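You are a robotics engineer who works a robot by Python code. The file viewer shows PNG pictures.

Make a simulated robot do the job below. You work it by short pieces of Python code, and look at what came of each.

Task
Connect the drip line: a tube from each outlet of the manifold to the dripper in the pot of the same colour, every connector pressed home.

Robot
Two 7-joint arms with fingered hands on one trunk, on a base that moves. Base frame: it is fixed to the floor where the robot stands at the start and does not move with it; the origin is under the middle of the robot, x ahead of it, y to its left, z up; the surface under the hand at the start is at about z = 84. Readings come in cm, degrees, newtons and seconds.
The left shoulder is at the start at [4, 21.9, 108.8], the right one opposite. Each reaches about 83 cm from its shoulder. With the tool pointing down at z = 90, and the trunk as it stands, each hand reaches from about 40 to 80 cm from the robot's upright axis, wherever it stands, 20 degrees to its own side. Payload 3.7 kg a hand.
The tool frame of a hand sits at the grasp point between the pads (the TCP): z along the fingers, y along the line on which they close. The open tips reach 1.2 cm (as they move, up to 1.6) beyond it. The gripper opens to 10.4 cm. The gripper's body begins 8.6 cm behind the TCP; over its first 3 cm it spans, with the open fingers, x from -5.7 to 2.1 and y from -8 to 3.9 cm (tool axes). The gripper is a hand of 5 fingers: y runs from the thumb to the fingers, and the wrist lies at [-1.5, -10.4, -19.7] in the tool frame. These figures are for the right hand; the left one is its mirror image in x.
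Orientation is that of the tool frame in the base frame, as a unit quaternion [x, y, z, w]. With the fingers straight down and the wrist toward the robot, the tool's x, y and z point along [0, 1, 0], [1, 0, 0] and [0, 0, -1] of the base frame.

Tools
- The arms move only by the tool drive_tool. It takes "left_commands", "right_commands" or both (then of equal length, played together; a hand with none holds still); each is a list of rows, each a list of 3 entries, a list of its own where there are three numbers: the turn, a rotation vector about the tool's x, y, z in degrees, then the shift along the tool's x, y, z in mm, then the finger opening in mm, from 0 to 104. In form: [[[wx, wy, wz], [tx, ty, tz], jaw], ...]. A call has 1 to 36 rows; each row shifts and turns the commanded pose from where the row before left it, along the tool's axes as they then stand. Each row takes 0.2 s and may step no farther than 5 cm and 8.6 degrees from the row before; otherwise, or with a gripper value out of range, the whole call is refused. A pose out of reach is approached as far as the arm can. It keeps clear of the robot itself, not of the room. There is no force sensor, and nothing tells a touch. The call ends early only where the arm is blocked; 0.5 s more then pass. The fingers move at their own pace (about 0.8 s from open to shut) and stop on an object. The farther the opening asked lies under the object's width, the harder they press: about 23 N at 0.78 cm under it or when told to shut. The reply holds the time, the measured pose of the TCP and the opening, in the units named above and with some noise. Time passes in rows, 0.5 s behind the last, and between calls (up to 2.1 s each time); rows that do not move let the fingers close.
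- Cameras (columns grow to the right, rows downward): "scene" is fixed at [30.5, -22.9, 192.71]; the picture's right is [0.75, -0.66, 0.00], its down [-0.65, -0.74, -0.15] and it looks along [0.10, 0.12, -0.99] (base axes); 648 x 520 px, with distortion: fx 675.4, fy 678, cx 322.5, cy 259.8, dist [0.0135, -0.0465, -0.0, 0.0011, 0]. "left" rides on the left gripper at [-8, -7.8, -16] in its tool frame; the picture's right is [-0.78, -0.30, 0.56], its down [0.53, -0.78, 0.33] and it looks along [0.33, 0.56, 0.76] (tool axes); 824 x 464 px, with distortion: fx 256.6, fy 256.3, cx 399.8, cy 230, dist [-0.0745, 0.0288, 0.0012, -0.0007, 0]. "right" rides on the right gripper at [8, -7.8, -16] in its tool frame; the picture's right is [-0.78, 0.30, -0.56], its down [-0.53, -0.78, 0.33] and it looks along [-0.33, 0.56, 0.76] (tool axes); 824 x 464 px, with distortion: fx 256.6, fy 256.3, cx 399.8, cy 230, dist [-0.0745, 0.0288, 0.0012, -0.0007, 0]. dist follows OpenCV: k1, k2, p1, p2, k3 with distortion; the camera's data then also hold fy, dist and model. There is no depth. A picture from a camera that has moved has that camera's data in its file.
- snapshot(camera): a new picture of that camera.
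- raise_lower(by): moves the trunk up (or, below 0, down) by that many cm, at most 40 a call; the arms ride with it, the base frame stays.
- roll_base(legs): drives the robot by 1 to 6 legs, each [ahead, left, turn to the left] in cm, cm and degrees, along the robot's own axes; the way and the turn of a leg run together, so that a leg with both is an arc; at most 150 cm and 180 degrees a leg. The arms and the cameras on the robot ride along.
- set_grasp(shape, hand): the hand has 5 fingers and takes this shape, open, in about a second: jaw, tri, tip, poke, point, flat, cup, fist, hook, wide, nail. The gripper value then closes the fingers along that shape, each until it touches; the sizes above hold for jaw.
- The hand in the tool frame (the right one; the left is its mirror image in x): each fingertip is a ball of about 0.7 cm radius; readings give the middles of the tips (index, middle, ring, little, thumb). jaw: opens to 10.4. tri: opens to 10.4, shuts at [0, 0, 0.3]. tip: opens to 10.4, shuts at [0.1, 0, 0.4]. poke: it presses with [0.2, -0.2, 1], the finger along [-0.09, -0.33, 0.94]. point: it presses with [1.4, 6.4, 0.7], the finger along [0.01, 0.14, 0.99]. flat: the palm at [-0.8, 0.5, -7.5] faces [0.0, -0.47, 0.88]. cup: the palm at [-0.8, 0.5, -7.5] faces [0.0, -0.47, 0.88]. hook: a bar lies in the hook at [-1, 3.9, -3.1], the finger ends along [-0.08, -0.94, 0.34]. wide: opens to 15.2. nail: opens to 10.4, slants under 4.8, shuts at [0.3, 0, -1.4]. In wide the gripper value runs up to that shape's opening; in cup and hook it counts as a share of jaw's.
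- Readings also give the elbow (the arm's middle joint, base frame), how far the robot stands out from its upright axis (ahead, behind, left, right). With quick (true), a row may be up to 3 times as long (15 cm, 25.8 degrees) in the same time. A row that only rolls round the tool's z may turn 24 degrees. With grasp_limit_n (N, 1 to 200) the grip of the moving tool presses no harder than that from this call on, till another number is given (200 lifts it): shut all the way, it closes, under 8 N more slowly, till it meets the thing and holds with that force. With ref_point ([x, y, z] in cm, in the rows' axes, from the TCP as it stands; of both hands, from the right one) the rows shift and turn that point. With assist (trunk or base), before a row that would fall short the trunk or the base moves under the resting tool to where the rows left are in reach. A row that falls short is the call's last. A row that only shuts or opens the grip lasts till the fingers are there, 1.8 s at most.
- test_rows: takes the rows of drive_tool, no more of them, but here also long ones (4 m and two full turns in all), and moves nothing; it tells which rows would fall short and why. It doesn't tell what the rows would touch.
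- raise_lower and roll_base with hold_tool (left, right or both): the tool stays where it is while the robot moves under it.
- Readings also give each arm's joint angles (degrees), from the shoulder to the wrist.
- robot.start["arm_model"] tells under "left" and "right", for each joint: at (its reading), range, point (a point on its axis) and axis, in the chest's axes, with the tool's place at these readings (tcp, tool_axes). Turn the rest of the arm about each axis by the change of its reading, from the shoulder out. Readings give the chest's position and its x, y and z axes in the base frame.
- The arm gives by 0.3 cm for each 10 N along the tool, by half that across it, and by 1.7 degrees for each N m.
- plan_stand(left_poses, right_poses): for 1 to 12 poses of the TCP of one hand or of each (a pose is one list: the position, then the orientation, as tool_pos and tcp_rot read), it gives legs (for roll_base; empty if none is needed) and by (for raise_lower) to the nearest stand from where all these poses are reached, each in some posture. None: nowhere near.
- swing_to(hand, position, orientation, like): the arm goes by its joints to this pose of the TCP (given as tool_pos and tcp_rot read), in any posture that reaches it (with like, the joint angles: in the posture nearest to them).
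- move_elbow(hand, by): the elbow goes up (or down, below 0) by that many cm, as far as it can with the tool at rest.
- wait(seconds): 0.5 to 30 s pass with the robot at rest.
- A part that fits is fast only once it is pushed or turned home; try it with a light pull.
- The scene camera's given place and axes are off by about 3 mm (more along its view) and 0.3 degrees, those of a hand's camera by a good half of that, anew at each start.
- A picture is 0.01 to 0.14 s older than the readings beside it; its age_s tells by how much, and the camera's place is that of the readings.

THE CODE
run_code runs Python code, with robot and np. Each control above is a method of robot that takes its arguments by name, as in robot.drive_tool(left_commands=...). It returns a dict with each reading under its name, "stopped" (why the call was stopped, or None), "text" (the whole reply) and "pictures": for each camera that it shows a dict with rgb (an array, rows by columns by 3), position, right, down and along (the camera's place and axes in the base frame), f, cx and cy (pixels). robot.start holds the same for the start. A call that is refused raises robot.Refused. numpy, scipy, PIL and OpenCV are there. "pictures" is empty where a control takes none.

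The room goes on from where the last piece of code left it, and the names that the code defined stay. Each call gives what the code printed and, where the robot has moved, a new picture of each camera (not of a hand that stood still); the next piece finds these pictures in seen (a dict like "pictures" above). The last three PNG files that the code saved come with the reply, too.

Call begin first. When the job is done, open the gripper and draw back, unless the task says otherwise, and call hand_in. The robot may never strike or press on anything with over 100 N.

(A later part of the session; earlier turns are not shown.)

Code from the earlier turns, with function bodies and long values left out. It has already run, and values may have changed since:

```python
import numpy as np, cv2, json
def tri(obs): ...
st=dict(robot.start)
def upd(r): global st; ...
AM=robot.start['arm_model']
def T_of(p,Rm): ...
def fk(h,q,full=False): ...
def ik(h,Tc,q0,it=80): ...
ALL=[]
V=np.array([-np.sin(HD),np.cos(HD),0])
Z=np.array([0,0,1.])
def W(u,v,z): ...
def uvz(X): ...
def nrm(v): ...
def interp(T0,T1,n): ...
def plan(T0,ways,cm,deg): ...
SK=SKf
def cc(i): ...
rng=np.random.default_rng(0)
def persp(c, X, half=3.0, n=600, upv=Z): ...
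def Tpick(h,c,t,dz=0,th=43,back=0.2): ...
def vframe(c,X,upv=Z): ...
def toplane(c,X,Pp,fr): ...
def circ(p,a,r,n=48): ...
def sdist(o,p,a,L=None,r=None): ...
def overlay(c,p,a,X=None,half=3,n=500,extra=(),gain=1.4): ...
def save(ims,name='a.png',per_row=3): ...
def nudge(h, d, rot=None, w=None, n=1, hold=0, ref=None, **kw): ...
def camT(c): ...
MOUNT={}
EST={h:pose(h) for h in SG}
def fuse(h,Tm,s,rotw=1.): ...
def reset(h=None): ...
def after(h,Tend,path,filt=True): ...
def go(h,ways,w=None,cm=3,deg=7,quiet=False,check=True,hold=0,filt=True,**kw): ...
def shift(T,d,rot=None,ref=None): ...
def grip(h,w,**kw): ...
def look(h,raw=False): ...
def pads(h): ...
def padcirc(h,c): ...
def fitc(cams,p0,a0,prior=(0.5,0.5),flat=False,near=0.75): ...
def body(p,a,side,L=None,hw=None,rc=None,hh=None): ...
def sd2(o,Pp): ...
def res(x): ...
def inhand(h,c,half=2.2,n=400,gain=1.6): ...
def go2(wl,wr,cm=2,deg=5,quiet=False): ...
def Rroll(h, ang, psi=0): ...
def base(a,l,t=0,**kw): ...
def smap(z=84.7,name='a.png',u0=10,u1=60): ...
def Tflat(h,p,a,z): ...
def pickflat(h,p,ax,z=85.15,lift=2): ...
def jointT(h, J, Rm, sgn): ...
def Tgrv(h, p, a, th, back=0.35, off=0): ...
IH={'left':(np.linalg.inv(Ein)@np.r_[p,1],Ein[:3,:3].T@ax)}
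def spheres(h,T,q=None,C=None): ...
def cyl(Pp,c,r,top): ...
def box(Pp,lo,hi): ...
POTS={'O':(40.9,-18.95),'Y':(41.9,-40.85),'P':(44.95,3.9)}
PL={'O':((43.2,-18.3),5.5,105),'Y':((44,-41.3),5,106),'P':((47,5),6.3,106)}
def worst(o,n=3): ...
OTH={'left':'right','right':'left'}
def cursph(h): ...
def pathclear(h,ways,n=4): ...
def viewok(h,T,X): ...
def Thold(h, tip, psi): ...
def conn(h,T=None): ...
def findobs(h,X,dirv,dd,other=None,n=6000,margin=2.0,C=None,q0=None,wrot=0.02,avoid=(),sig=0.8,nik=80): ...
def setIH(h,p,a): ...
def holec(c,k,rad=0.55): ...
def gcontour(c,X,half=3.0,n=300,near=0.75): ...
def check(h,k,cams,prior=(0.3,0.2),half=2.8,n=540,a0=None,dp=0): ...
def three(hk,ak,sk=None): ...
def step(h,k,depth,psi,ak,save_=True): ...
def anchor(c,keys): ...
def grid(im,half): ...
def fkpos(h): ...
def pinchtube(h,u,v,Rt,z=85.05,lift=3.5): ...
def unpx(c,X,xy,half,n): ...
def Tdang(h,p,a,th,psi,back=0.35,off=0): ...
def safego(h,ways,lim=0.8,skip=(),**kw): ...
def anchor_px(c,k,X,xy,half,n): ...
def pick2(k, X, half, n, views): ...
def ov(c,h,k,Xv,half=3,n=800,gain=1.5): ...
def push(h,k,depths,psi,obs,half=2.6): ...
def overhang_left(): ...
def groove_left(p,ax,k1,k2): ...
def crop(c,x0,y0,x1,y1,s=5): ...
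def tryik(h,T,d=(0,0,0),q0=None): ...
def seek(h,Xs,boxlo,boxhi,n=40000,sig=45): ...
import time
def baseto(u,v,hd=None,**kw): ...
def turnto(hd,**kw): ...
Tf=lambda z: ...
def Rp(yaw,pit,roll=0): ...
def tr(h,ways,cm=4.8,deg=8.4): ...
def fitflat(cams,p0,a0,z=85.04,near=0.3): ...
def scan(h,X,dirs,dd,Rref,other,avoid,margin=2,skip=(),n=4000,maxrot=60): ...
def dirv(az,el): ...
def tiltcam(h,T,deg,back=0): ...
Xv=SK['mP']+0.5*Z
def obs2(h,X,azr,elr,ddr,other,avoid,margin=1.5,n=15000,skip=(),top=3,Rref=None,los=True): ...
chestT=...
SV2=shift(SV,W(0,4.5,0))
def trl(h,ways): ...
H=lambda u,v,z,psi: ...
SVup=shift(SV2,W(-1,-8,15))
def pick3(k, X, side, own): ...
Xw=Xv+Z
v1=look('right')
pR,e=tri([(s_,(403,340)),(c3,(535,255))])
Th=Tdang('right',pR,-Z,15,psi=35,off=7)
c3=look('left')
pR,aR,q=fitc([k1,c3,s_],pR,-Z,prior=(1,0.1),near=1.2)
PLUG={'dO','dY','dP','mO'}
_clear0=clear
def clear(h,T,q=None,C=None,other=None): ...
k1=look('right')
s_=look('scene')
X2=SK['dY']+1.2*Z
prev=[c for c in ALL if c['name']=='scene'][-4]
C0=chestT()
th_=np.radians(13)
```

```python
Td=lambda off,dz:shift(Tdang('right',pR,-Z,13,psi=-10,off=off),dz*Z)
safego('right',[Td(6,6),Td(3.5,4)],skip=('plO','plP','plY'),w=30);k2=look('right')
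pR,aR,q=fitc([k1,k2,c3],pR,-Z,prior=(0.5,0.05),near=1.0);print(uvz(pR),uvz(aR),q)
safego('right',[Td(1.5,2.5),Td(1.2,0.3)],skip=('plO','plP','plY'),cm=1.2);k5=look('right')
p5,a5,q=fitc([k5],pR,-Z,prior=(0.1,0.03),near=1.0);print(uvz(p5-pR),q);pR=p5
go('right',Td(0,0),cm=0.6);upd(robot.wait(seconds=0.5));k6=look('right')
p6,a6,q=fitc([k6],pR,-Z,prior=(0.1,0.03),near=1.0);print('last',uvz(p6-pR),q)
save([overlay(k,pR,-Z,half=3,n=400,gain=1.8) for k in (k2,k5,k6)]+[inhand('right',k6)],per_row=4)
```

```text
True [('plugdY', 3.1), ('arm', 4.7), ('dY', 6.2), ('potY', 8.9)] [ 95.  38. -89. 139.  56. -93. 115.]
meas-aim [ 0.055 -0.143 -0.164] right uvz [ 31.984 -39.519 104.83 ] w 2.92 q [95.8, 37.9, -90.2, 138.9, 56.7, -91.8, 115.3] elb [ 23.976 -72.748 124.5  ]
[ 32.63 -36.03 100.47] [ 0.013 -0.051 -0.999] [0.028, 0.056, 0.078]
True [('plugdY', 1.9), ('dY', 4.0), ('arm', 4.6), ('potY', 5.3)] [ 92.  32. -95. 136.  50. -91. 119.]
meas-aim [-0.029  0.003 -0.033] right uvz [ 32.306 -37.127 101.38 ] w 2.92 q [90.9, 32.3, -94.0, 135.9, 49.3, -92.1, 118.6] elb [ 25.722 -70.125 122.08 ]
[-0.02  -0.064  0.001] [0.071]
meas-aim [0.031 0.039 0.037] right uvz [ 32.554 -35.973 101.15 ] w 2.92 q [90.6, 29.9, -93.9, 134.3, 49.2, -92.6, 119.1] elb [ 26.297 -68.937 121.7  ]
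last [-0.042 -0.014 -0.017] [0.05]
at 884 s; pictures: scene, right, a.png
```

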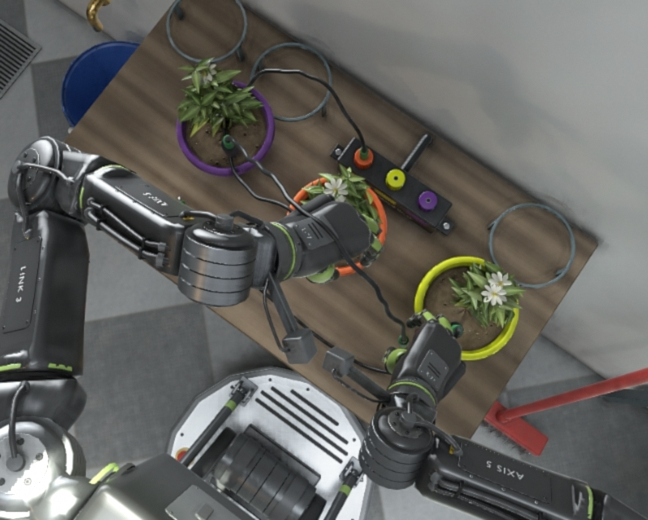

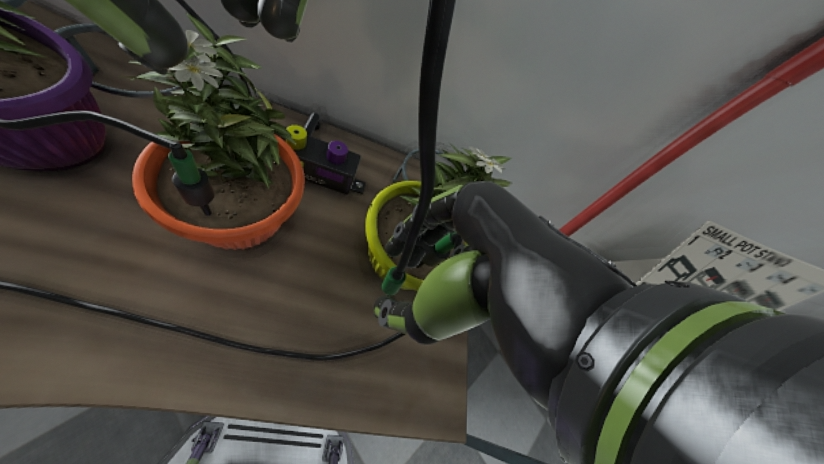

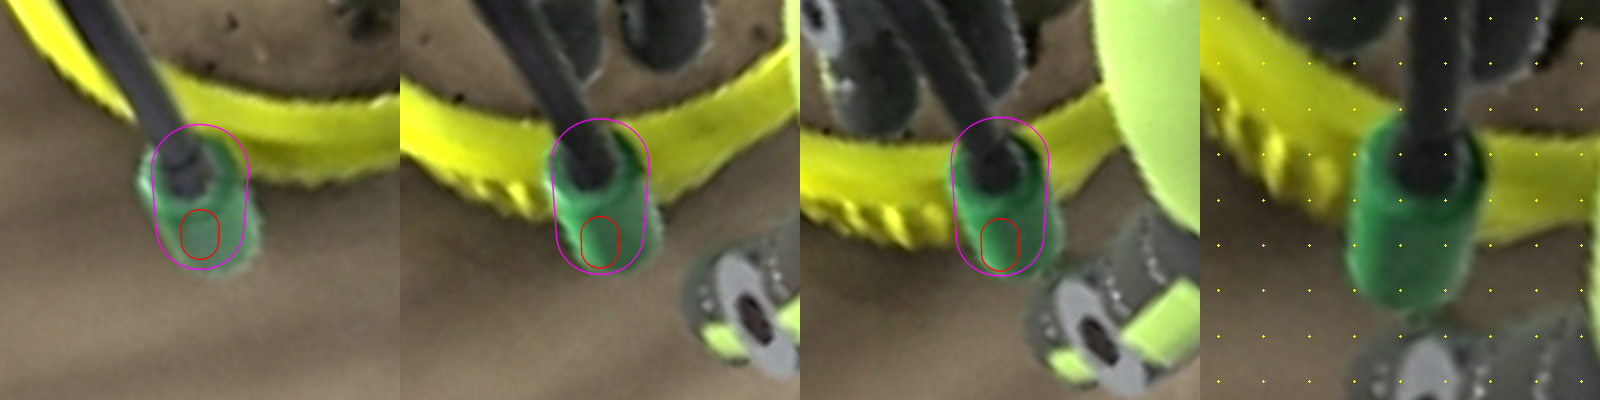

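```python
pR,aR,q=fitc([k1,k2,k5,k6],p6,nrm(-Z-0.15*V),prior=(0.2,0.3),near=1.0);print(uvz(pR),uvz(aR),q)
pR,_,q=fitc([k6],pR,aR,prior=(0.1,0.02),near=1.0)
go('right',Tdang('right',pR,aR,14,psi=-10,off=0),cm=0.6);k6=look('right')
p6,a6,q=fitc([k6],pR,aR,prior=(0.1,0.03),near=1.0);print('last',uvz(p6-pR),q)
save([overlay(k6,pR,aR,half=3,n=400,gain=1.8),inhand('right',k6)])
C0=chestT();TmP=Thold('right',SK['mP']+0.8*Z,-15);oth=spheres('right',TmP,tryik('right',TmP)[2],C0)
av=[(37,-14,101,2),(37,-9,99,2),(37,-4,96,2)]+[t+(2,) for t in [(52,-24,104),(50,-17,113),(46,-8,117),(42,-2,112)]]
OLf=obs2('left',Xv,(-16,2),(15,35),(22,34),oth,av,margin=2,n=12000,Rref=Rp(0,30))
```

```text
[ 32.555 -36.097 100.43 ] [-0.009 -0.096 -0.995] [0.068, 0.057, 0.023, 0.031]
meas-aim [0.015 0.061 0.114] right uvz [ 32.459 -35.899 101.15 ] w 2.92 q [91.7, 26.6, -94.6, 132.5, 51.3, -96.2, 118.0] elb [ 27.223 -67.154 122.61 ]
last [ 0.029 -0.014 -0.016] [0.037]
az -15 el 27 d 33 tcp [ 31.8 -32.7  88.6] cam [ 24.4 -35.3 106.5] z [ 0.19 -0.44 -0.88] y [ 0.91  0.41 -0.  ] [379.  92.] [('potO', 2.7), ('table', 2.7), ('potY', 4.0)] [ 36.  26. -76. 128.  -2. -95. 113.]
az -13 el 29 d 34 tcp [ 31.2 -32.6  89.8] cam [ 24.1 -34.5 108. ] z [ 0.16 -0.46 -0.87] y [ 0.93  0.37 -0.03] [375.  97.] [('potO', 2.7), ('table', 3.9), ('potY', 4.0)] [ 37.  27. -74. 131.   2. -94. 112.]
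az -9 el 24 d 34 tcp [ 32.6 -31.4  88.5] cam [ 22.8 -32.4 105.4] z [ 0.55 -0.51 -0.66] y [ 0.65  0.76 -0.04] [472. 125.] [('table', 2.4), ('potO', 2.9), ('potY', 5.4)] [ 22.  23. -74. 125. -29. -96. 138.]
117 cands
at 885 s; pictures: scene, right, a.png
```

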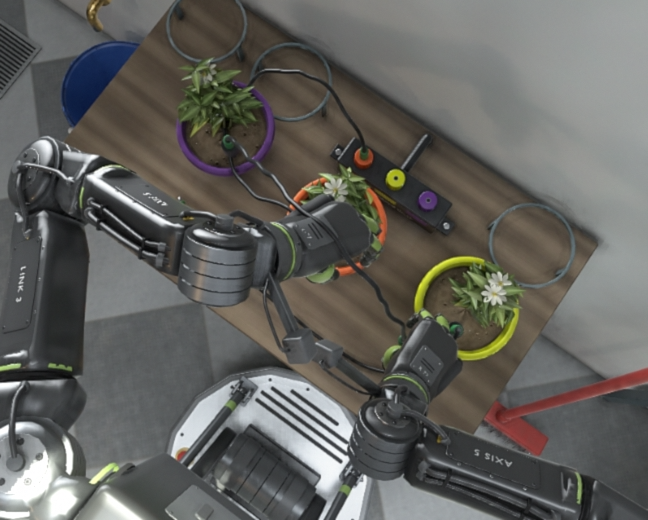

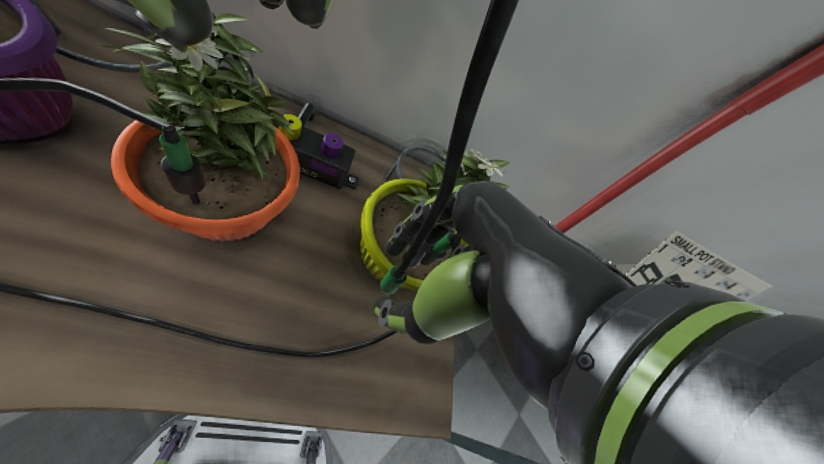

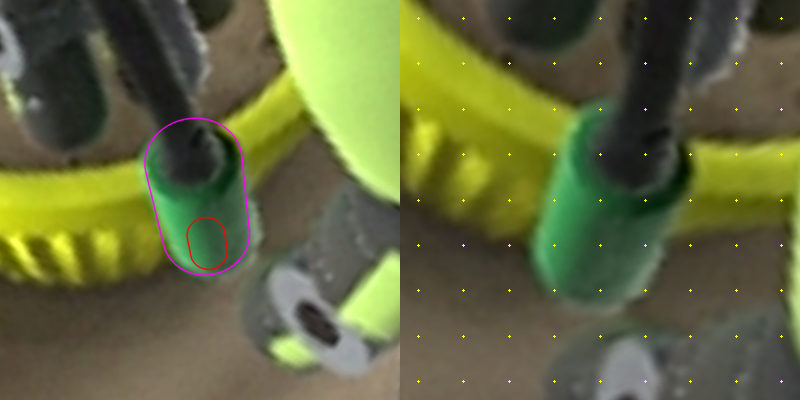

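```python
TL=EST['left'].copy();wl=[shift(TL,W(-7,2,0)),T_of(W(26,-12,110),Rroll('left',10,5))]
print(trl('left',wl),pathclear('left',wl))
grip('right',18);grip('right',0,grasp_limit_n=10);setIH('right',p6,aR)
f=st['right_fingertips'];print(f)
ims=[inhand('right',look('right'))]
if 0.55<f[0][1]<1.45 and 0.55<f[1][1]<1.45 and st['right_width']>0.45:
    go('left',wl,cm=2)
    print(st['right_fingertips']);ims.append(inhand('right',look('right')))
save(ims)
```

```text
(2, 'left hand would fall short: row 2 (row 2: joint 4 at its end (1 is at the shoulder); short by 9.7 cm and 13.0 degrees; the last pose is in reach with the trunk moved by -5.0 cm; with assist the robot looks for a place from which the rows are in reach)') (False, [('arm', 2.8), ('plO', 8.1), ('plugdO', 10.4), ('dO', 13.8)], array([  44.,   50.,   -8.,  143.,   77., -114.,   58.]))
right width 1.81 tips [0.92, 1.7, 0.4] [-0.06, -1.78, 0.33]
right width 0.4 tips [0.97, 0.8, 0.43] [-0.01, -1.26, 0.3]
IH (array([-0.242,  0.13 ,  0.632]), array([-0.242, -0.001,  0.97 ])) theta 13.991815994339644
[[0.97, 0.8, 0.43], [-0.87, 0.96, 0.41], [-2.47, -0.73, -5.57], [-3.66, -0.81, -6.23], [-0.01, -1.26, 0.3]]
at 887 s; pictures: scene, right, a.png
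```

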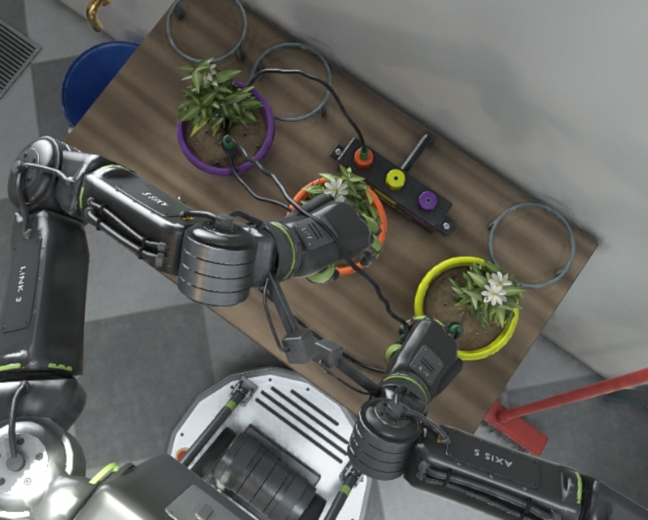

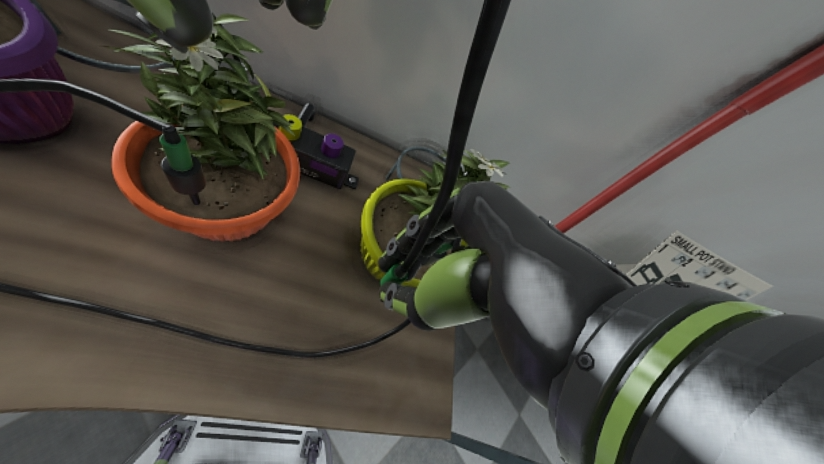

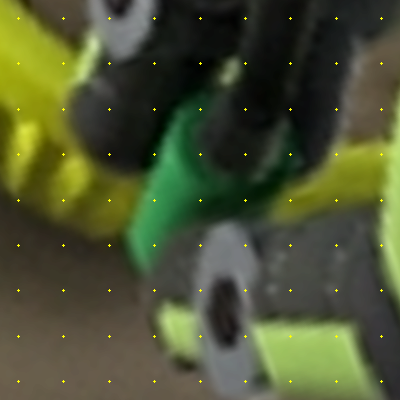

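```python
wr_=TL[:3,:3]@[1.5,-10.4,-19.7]+TL[:3,3]
T1=shift(TL,W(0,2,0),rot=V*22,ref=wr_);print(uvz(T1[:3,3]),uvz(wr_))
opts=[[T1,shift(T1,W(0,12,-2))],[T1,shift(T1,W(1,10,-4))],[T1,shift(T1,W(2,8,0))]]
for wl in opts:
    t=trl('left',wl);pc=pathclear('left',wl);print(t,pc)
    if 'every' in t[1] and pc[1][0][1]>1.5:
        go('left',wl,cm=2);break
print(st['right_fingertips']);save([inhand('right',look('right'))])
```

```text
[ 27.28  -22.588 111.019] [ 25.632 -16.142 131.621]
(3, 'every row is in reach') (True, [('arm', 3.2), ('plO', 7.6), ('plugdO', 8.8), ('plugdP', 10.8)], array([ 55.,  68., -32., 128.,  96., -93.,  43.]))
meas-aim [-0.065 -0.121  0.261] left uvz [ 27.215 -10.71  109.28 ] w 2.52 q [59.8, 69.3, -36.1, 128.8, 97.1, -91.1, 43.0] elb [  9.203  17.97  117.06 ]
[[0.87, 0.38, 0.39], [-0.92, 1.13, 0.44], [-2.55, -0.36, -6.56], [-3.74, -0.55, -7.12], [0.08, -0.84, 0.32]]
at 891 s; pictures: scene, right, left, a.png
```

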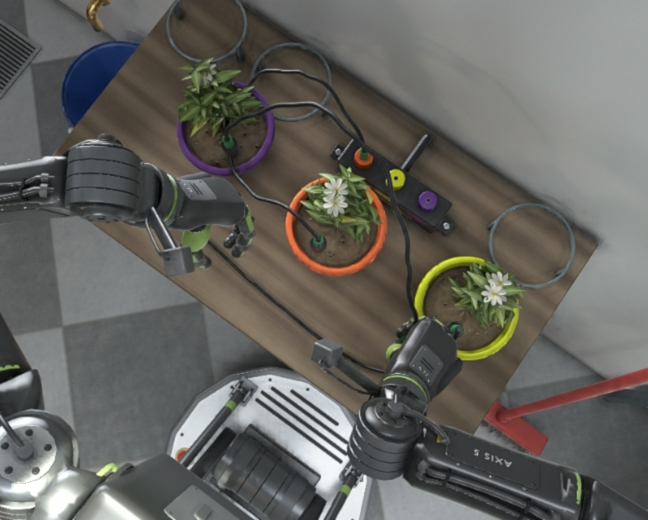

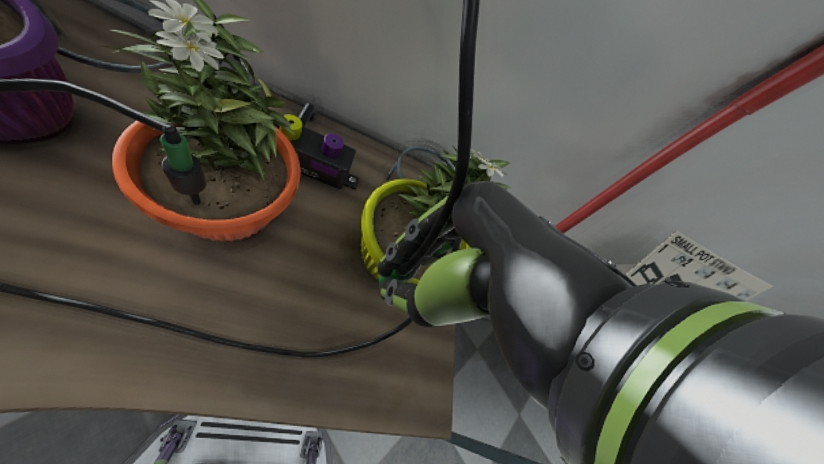

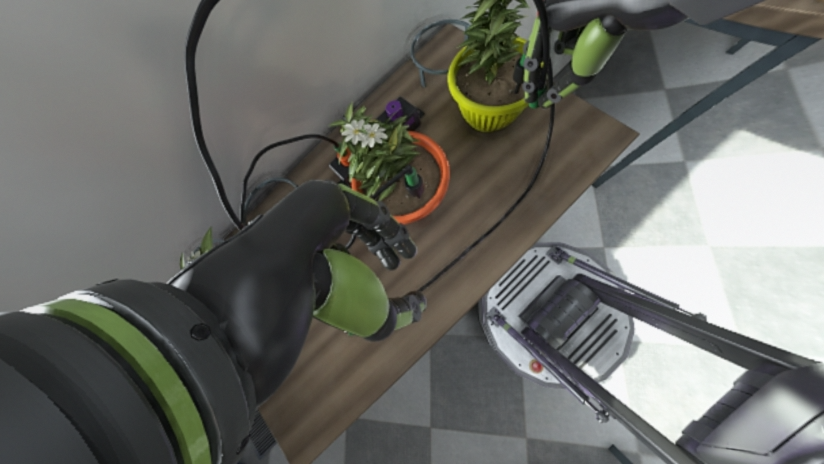

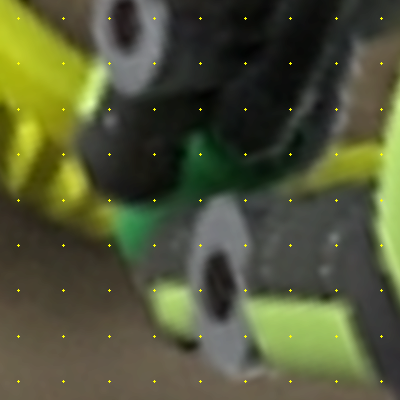

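```python
HR=lambda u,v,z,psi:Thold('right',W(u,v,z),psi)
wr=[HR(35,-33,102,-12),HR(44,-30,101,-15),HR(51.5,-28,96.5,-15),Thold('right',SK['mP']+1.5*Z,-15)]
print(pathclear('right',wr,5))
go('right',wr,cm=2.5)
print(st['right_fingertips'])
OF=OLf[2]
safego('left',[shift(OF,W(-4,10,9)),shift(OF,W(-2,0,3)),OF],skip=('plO','plY','plP'),w=10)
v1=look('left');c3=look('right');s_=look('scene')
save([ov(v1,'right','mP',Xw,gain=1.9),ov(c3,'right','mP',Xw)],'b.png');save([ov(s_,'right','mP',Xw,n=600),cv2.resize(inhand('right',c3),(600,600))])
```

```text
(True, [('plY', 1.0), ('mP', 3.0), ('plO', 3.1), ('plugdY', 3.5), ('mani', 4.8)], array([ 84.,   8., -95.,  77.,  47., -70.,  99.]))
meas-aim [0.113 0.067 0.103] right uvz [ 53.098 -27.435  95.75 ] w 0.0 q [84.4, 8.7, -95.4, 78.2, 47.1, -70.2, 99.4] elb [ 29.18  -57.915 118.59 ]
[[0.82, 0.2, 0.41], [-0.85, 1.08, 0.6], [-2.55, -0.36, -6.56], [-3.74, -0.55, -7.12], [0.08, -0.84, 0.32]]
False [('table', 2.4), ('potO', 2.8), ('dO', 4.4), ('plugdO', 4.8)] [-27. -21. -28. 124. -45. -50.  80.]
Traceback (most recent call last):
  File "code194", line 7, in <module>
    safego('left',[shift(OF,W(-4,10,9)),shift(OF,W(-2,0,3)),OF],skip=('plO','plY','plP'),w=10)
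    ~~~~~~^^^^^^^^^^^^^^^^^^^^^^^^^^^^^^^^^^^^^^^^^^^^^^^^^^^^^^^^^^^^^^^^^^^^^^^^^^^^^^^^^^^^
  File "code85", line 5, in safego
    return go(h,ways,**kw)
  File "code23", line 24, in go
    if 'every row is in reach' not in t: raise Short(t)
                                         ^^^^^^^^^^^^^^
Short: left hand would fall short: row 5, 6, 7, 8, 9, 10, 11, 12, 13, 14, 15, 16 (row 5: joint 4 at its end (1 is at the shoulder); short by 1.4 cm and 7.0 degrees; another posture of the arm reaches the last pose; with assist the robot looks for a place from which the rows are in reach)
left fingertips at the last pose, as now bent (base frame): [[40.7, -21.3, 88.7], [39.6, -21.0, 87.5], [33.5, -20.7, 90.2], [32.4, -20.2, 89.9], [38.3, -24.6, 88.3]]
at 895 s; pictures: scene, right
```

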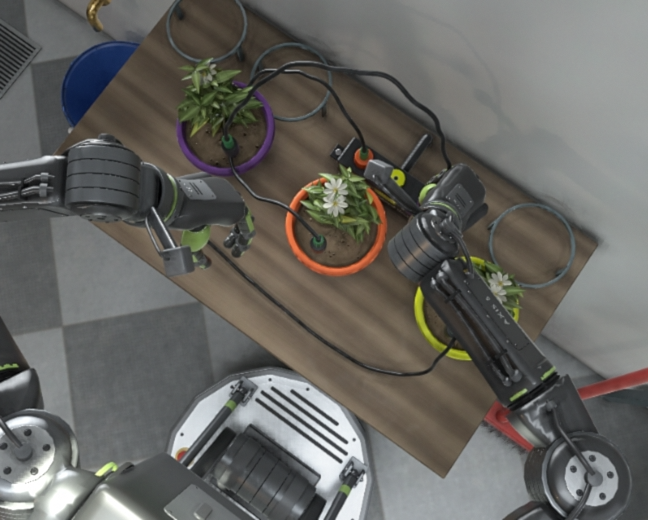

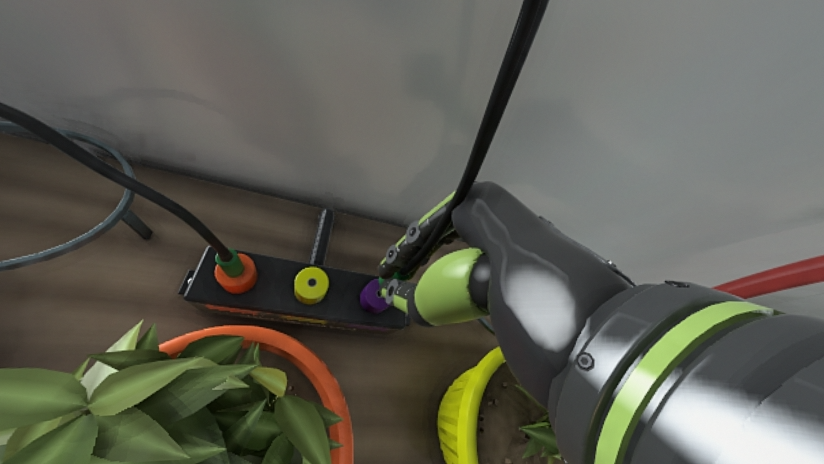

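```python
def jpath(h,T,n=8,q1=None):
    C=chestT();q0=np.array(st[h+'_joint angles']);q1=ik(h,np.linalg.inv(C)@T,q0 if q1 is None else q1)[0]
    return [C@fk(h,q0+(q1-q0)*s) for s in np.linspace(0,1,n+1)[1:-1]]+[T]
done=False
for OF,qq in ((OLf[1],[37,27,-74,131,2,-94,112]),(OLf[0],[36,26,-76,128,-2,-95,113]),(OLf[2],[22,23,-74,125,-29,-96,138])):
    wl=jpath('left',OF,q1=np.array(qq,float));t=trl('left',wl);pc=pathclear('left',wl);print(t,pc)
    if 'every' in t[1] and pc[1][0][1]>1.5: go('left',wl,w=10);done=True;break
print(st['right_fingertips'])
v1=look('left');c3=look('right');s_=look('scene')
save([ov(v1,'right','mP',Xw,gain=1.9),ov(c3,'right','mP',Xw)],'b.png');save([ov(s_,'right','mP',Xw,n=600),cv2.resize(inhand('right',c3),(600,600))])
```

```text
(8, 'every row is in reach') (True, [('potO', -3.0), ('plugdO', -2.1), ('dO', -1.9), ('plO', -0.9)], array([ 37.,  27., -74., 130.,   2., -94., 112.]))
(8, 'every row is in reach') (True, [('potO', -3.5), ('dO', -2.3), ('plugdO', -1.9), ('plO', -1.5)], array([ 36.,  26., -76., 127.,  -2., -94., 113.]))
(8, 'every row is in reach') (True, [('potO', -5.6), ('dO', -2.1), ('plO', -2.0), ('plugdO', -1.7)], array([ 25.,  23., -77., 124., -27., -97., 140.]))
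[[0.82, 0.2, 0.41], [-0.85, 1.08, 0.6], [-2.55, -0.36, -6.56], [-3.74, -0.55, -7.12], [0.08, -0.84, 0.32]]
at 895 s; pictures: scene, b.png, a.png
```

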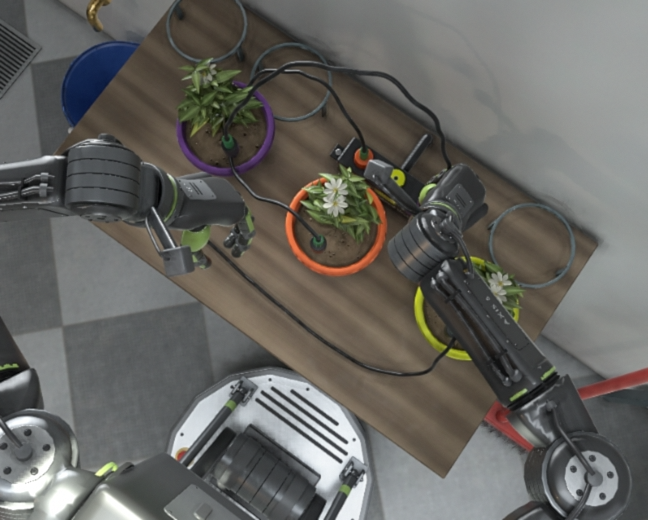

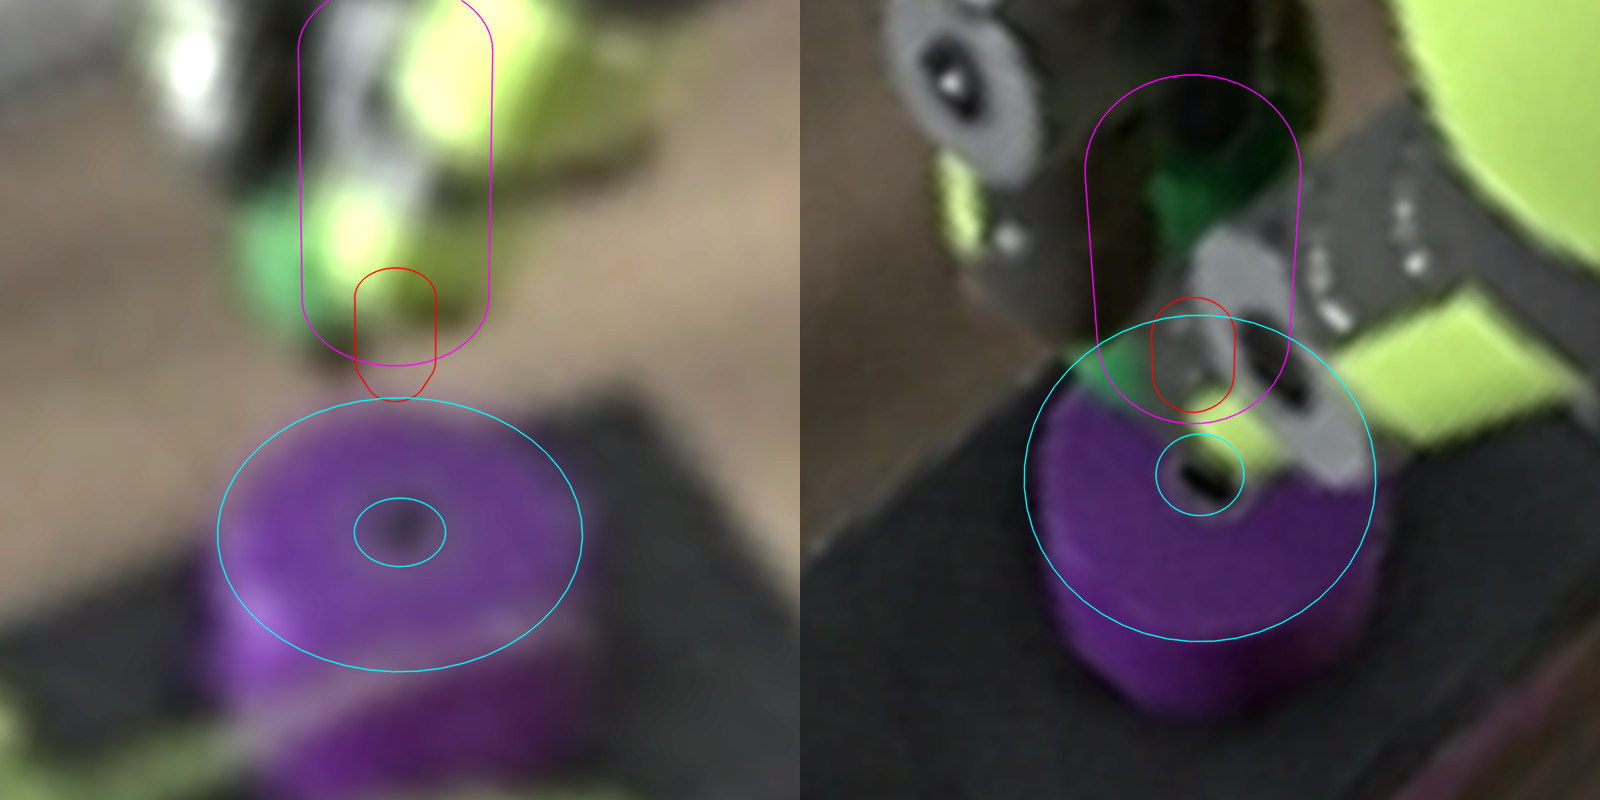

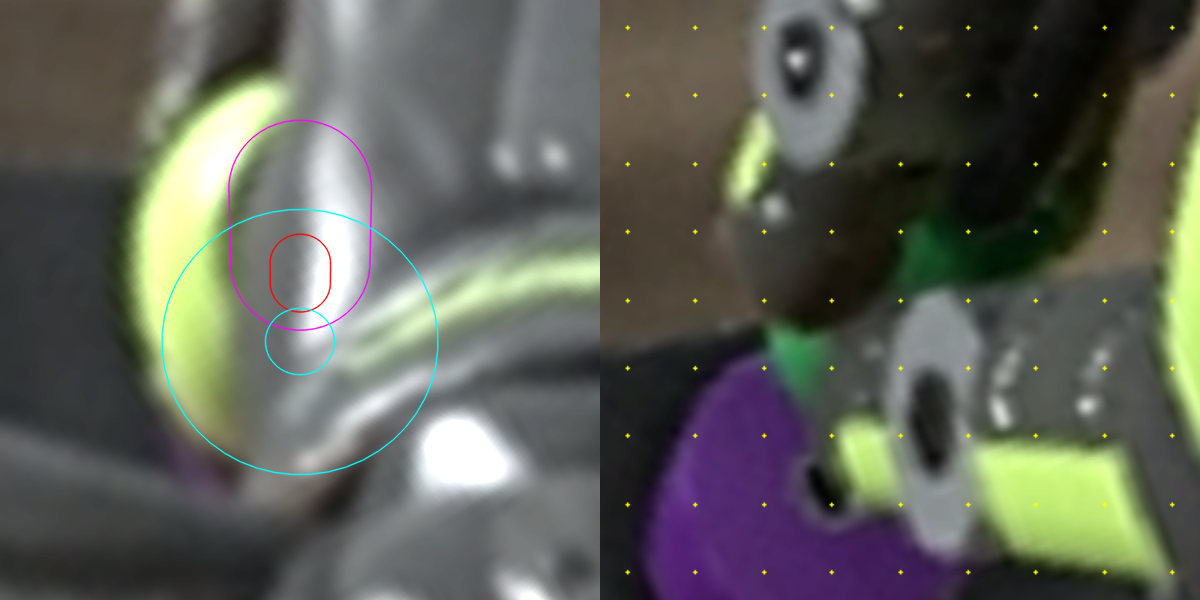

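```python
def evalpath(h,ways,skip=(),avoid=()):
    C=chestT();q=np.array(st[h+'_joint angles']);ot=cursph(OTH[h]);m=99;rg=np.array(AM[h]['range'])
    for T in plan(EST[h],ways,3,9):
        q,ok=ik(h,np.linalg.inv(C)@T,q,it=25)
        if not ok: return -9
        o=clear(h,T,q,C,ot);m=min([m]+[v for k,v in o.items() if k not in skip]+[min((q-rg[:,0]).min(),(rg[:,1]-q).min())/2])
        if len(avoid):
            Pp,r=spheres(h,T,q,C);m=min([m]+[(np.linalg.norm(Pp-np.array(a[:3]),axis=1)-r).min() for a in avoid])
        if m<0.5: return m
    return m
def findpath(h,T,n=150,skip=(),avoid=(),good=2.0,bias=np.zeros(3)):
    best=(evalpath(h,[T],skip,avoid),[T])
    for i in range(n):
        if best[0]>=good: break
        k=rng.integers(1,3);I=interp(EST[h],T,k+1)[:-1]
        w=[shift(M,rng.normal(0,4,3)+bias,rot=rng.normal(0,14,3)) for M in I]+[T]
        m=evalpath(h,w,skip,avoid)
        if m>best[0] and 'every' in trl(h,w)[1]: best=(m,w)
    return best
t0=time.time()
for OF in (OLf[1],OLf[0],OLf[2]):
    m,wl=findpath('left',OF,n=200,bias=W(-2,-4,0));print(m,[uvz(T[:3,3]).round(0) for T in wl],time.time()-t0)
    if m>=1.8: break
```

```text
2.079834819448552 [array([ 27., -14., 107.]), array([ 25., -24.,  97.]), array([ 31., -33.,  90.])] 1.3465824127197266
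at 895 s; pictures: scene
```

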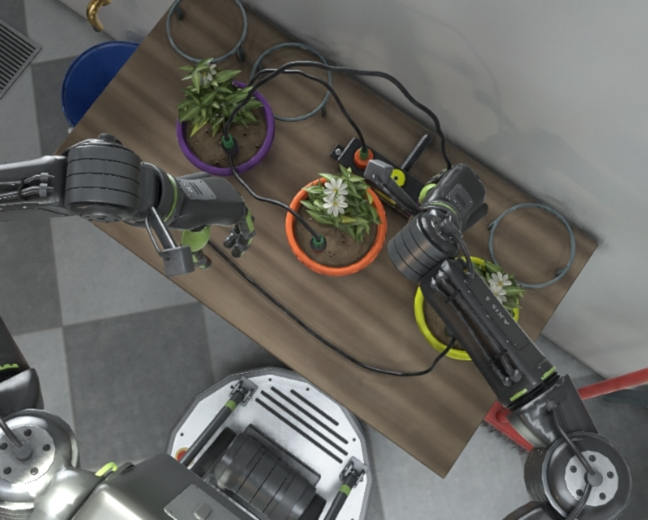

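```python
v0=v1
go('left',wl,w=10)
print(st['right_fingertips'])
v1=look('left');c3=look('right')
save([ov(v1,'right','mP',Xw,gain=1.9),ov(c3,'right','mP',Xw,gain=2.2)],'b.png')
```

```text
meas-aim [-0.005  0.03  -0.039] left uvz [ 31.203 -32.54   89.81 ] w 1.09 q [35.0, 27.1, -72.9, 130.6, 1.2, -94.2, 110.3] elb [14.997  1.773 98.15 ]
[[0.82, 0.2, 0.41], [-0.85, 1.08, 0.6], [-2.55, -0.36, -6.56], [-3.74, -0.55, -7.12], [0.08, -0.84, 0.32]]
at 898 s; pictures: scene, left, b.png
```

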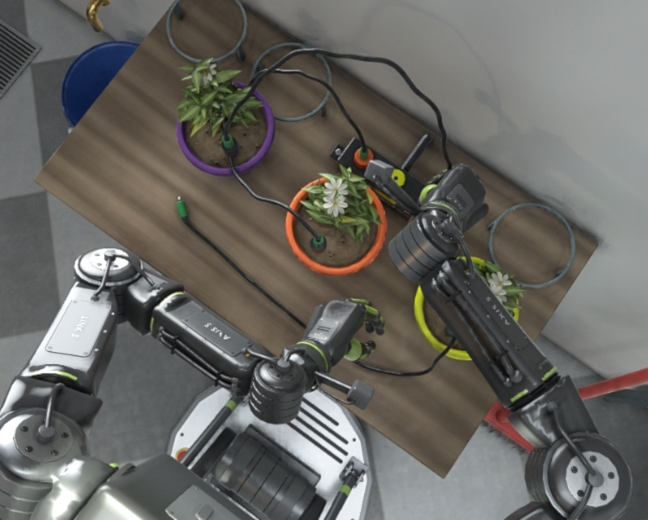

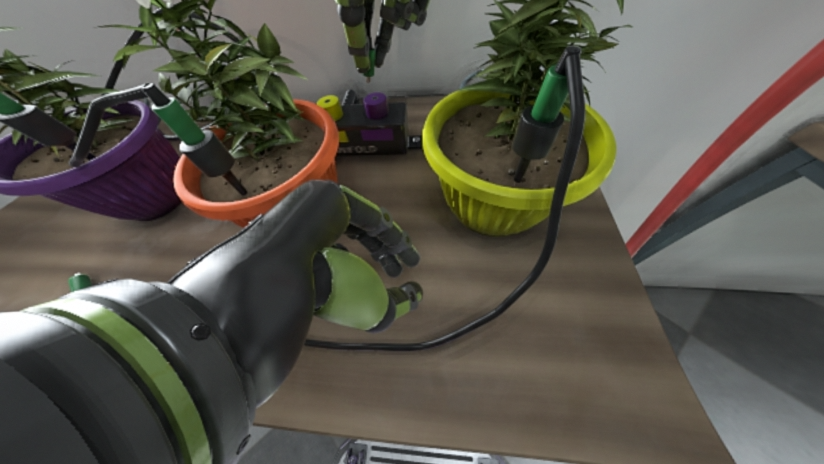

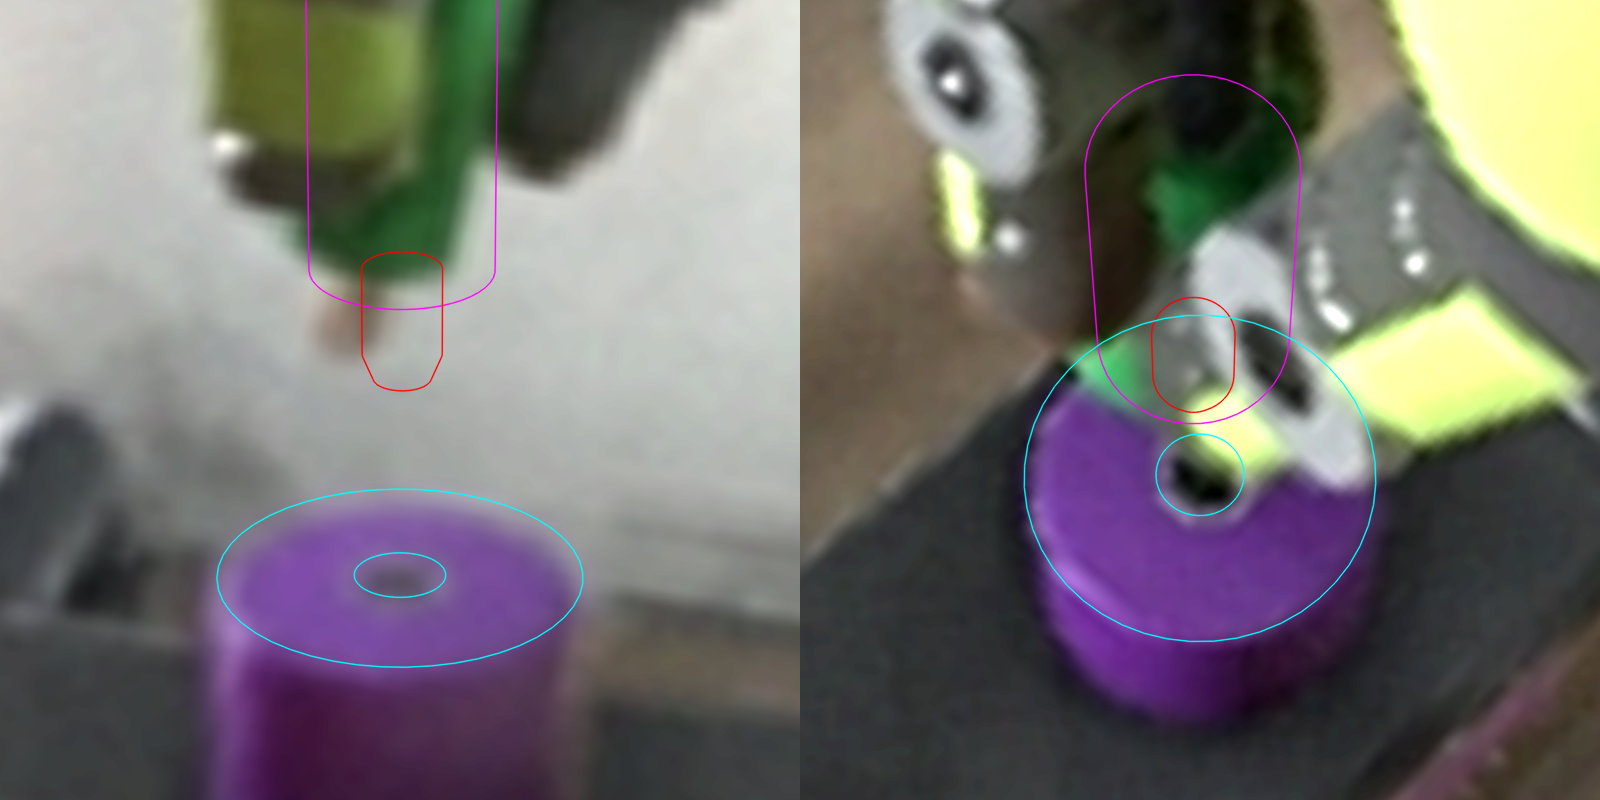

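```python
p_,a_=pick3('mP',Xw,(v1,3,800,(396,583),(342,360),(428,10)),(c3,3,800,(408,481),(363,335),(412,110)))
setIH('right',p_,a_)
print(pathclear('right',Thold('right',SK['mP']+0.8*Z,-15),5))
go('right',Thold('right',SK['mP']+0.8*Z,-15),cm=0.8,deg=4)
print(st['right_fingertips'])
v1=look('left');c3=look('right')
save([ov(v1,'right','mP',Xw,gain=1.6),ov(c3,'right','mP',Xw,gain=2.2)],'b.png')
```

```text
tip-socket [0.18  0.461 1.764] axis [-0.043  0.216 -0.976]
IH (array([-0.182,  0.34 ,  0.487]), array([-0.045, -0.1  ,  0.994])) theta 2.5798472823130774
(True, [('plO', 0.8), ('mP', 2.3), ('plY', 3.1), ('potO', 3.8), ('mani', 4.1)], array([  86.,    1., -100.,   73.,   45.,  -78.,   98.]))
meas-aim [ 0.103 -0.171  0.167] right uvz [ 52.858 -27.531  94.9  ] w 0.0 q [85.6, 1.2, -99.8, 73.0, 44.7, -78.4, 96.9] elb [ 29.257 -53.767 119.03 ]
[[0.82, 0.2, 0.41], [-0.85, 1.08, 0.6], [-2.55, -0.36, -6.56], [-3.74, -0.55, -7.12], [0.08, -0.84, 0.32]]
at 899 s; pictures: scene, right, b.png
```

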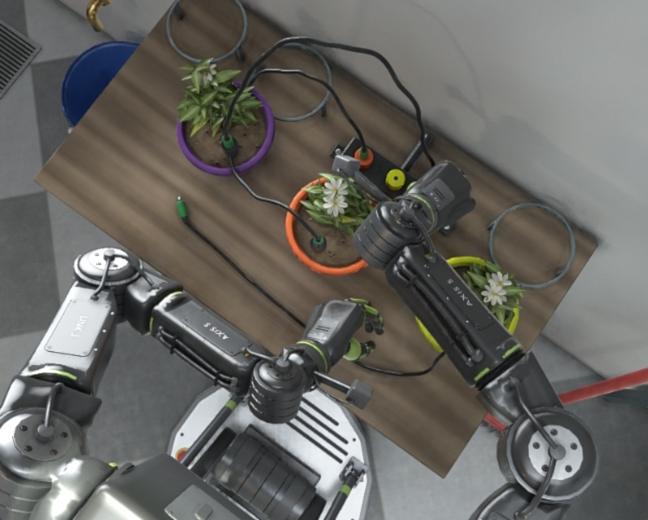

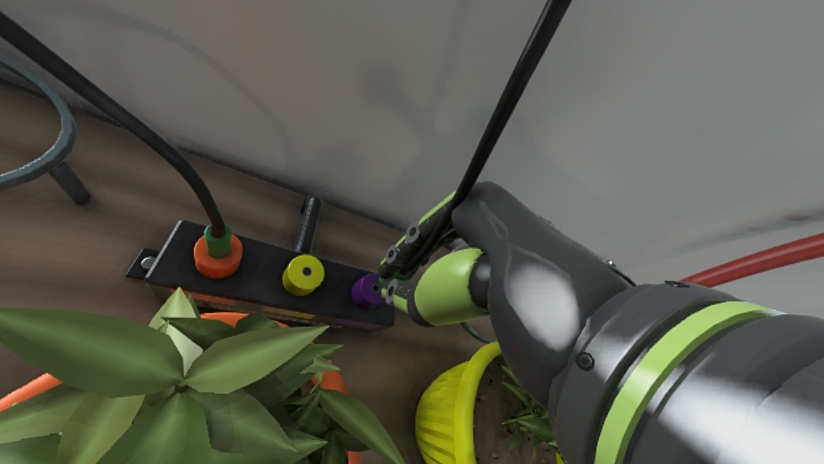

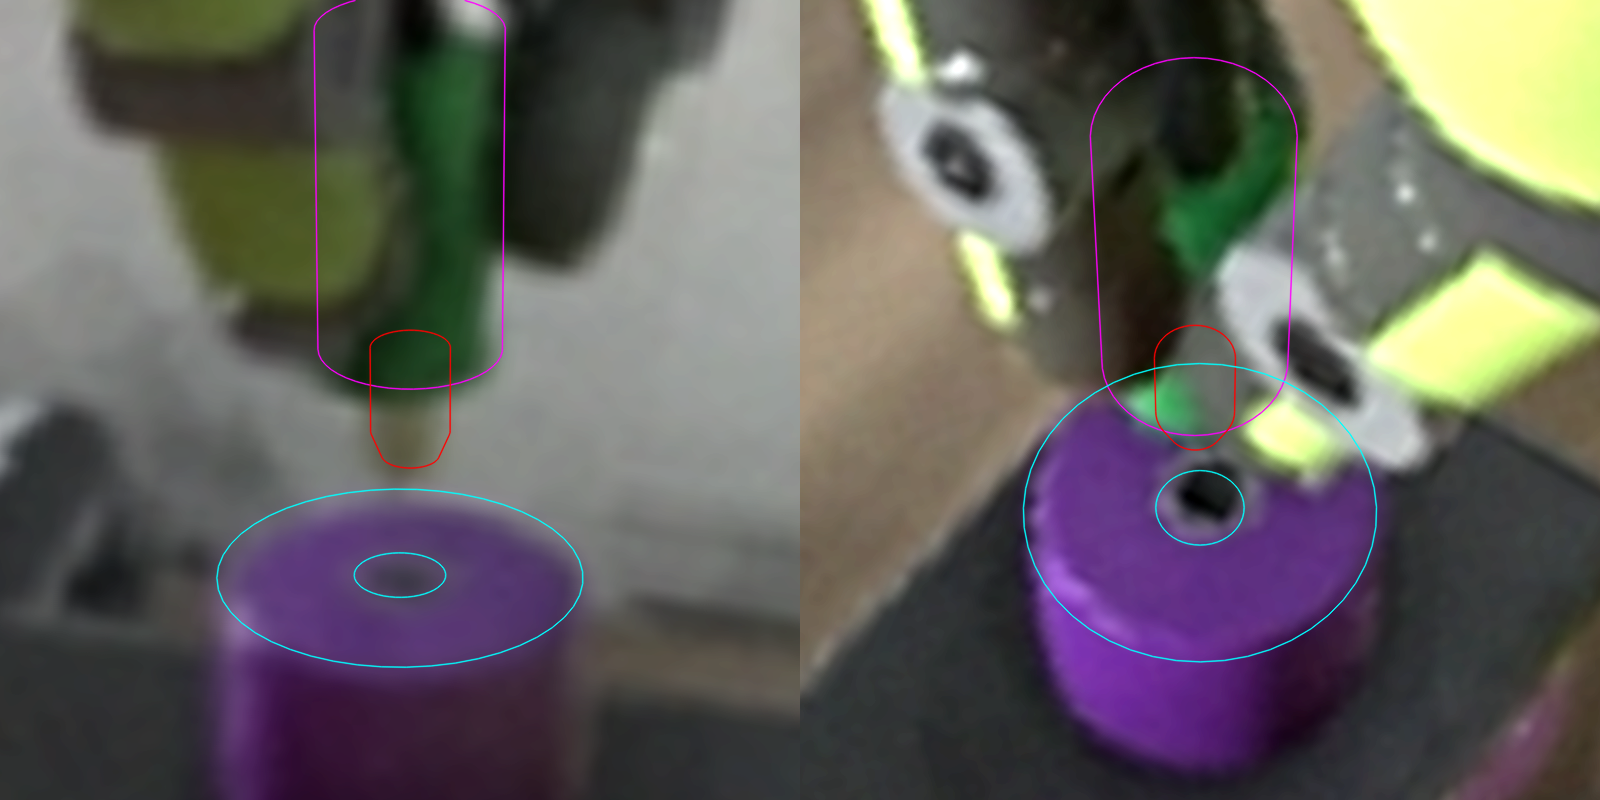

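```python
p_,a_=pick3('mP',Xw,(v1,3,800,(397,583),(396,478),(402,80)),(c3,3,800,(409,496),(402,370),(402,130)))
setIH('right',p_,a_)
go('right',Thold('right',SK['mP']+0.3*Z,-15),cm=0.5,quiet=True,check=False)
push('right','mP',[0.0,0.35,0.7],-15,v1)
```

```text
tip-socket [0.055 0.021 0.878] axis [-0.01   0.012 -1.   ]
IH (array([-0.14 ,  0.313,  0.508]), array([-0.034, -0.113,  0.993])) theta 1.9342149994996478
aim 0.00 give [-0.05 -0.09 -0.17] cam give 0.04 hand depth 0.07 fk [ 52.65 -27.43  94.02] [0.82, 0.2, 0.41] [-0.85, 1.08, 0.6] [0.08, -0.84, 0.32]
aim 0.35 give [ 0.08 -0.06  0.19] cam give 0.12 hand depth 0.20 fk [ 52.73 -27.49  93.91] [0.82, 0.2, 0.41] [-0.85, 1.08, 0.6] [-0.07, -0.84, 0.3]
aim 0.70 give [0.01 0.   0.25] cam give 0.19 hand depth 0.48 fk [ 52.61 -27.46  93.7 ] [0.82, 0.2, 0.41] [-0.85, 1.08, 0.6] [-0.07, -0.84, 0.3]
at 902 s; pictures: scene, right, a.png
```

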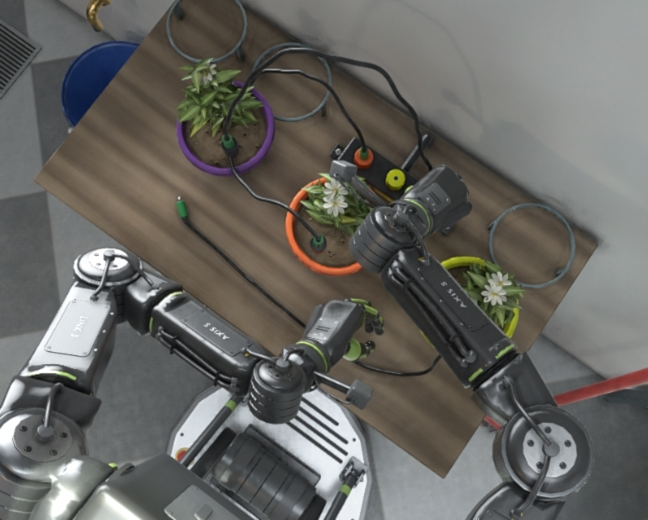

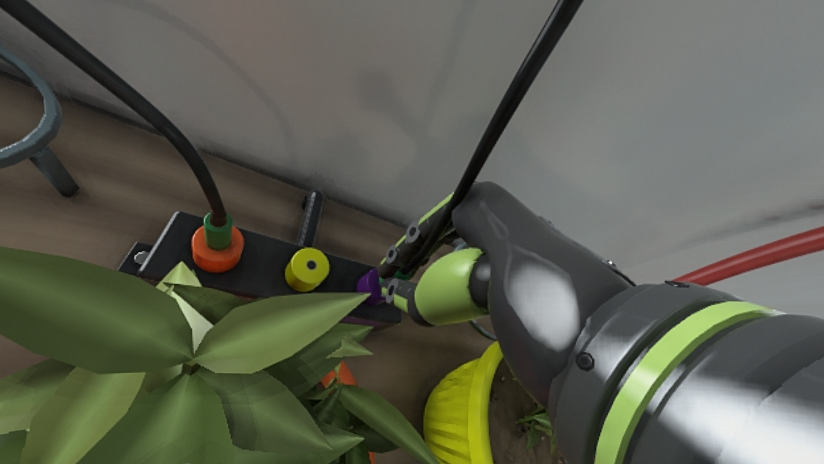

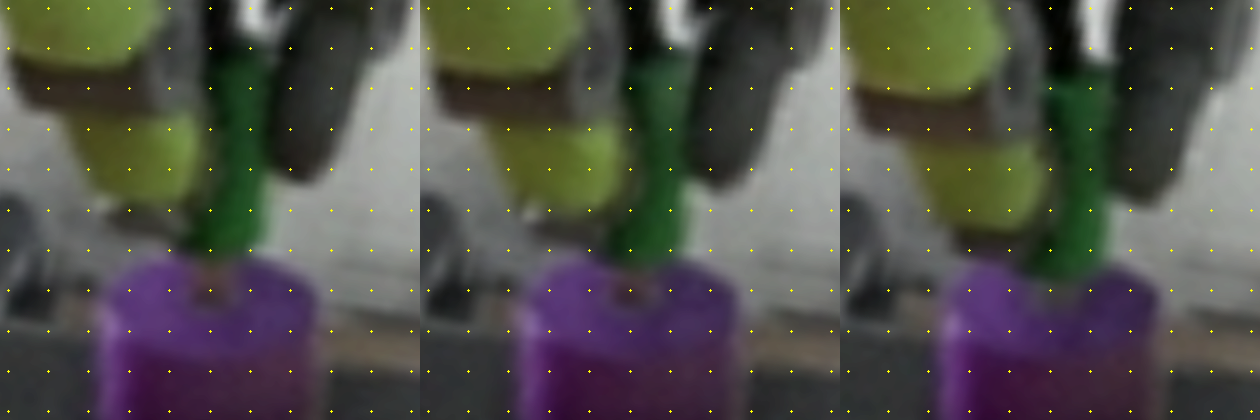

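```python
import inspect
push('right','mP',[0.7,0.9,1.1],-15,v1)
print(st['right_width'])
```

```text
aim 0.70 give [0.02 0.   0.24] cam give 0.19 hand depth 0.49 fk [ 52.61 -27.45  93.7 ] [0.82, 0.2, 0.41] [-0.85, 1.08, 0.6] [-0.07, -0.84, 0.3]
aim 0.90 give [0.1  0.01 0.36] cam give 0.35 hand depth 0.55 fk [ 52.57 -27.42  93.56] [0.82, 0.2, 0.41] [-0.85, 1.08, 0.6] [-0.07, -0.84, 0.3]
aim 1.10 give [-0.08 -0.04  0.58] cam give 0.44 hand depth 0.59 fk [ 52.64 -27.46  93.45] [0.82, 0.2, 0.41] [-0.85, 1.08, 0.6] [-0.07, -0.84, 0.3]
0.0
at 904 s; pictures: scene, a.png
```

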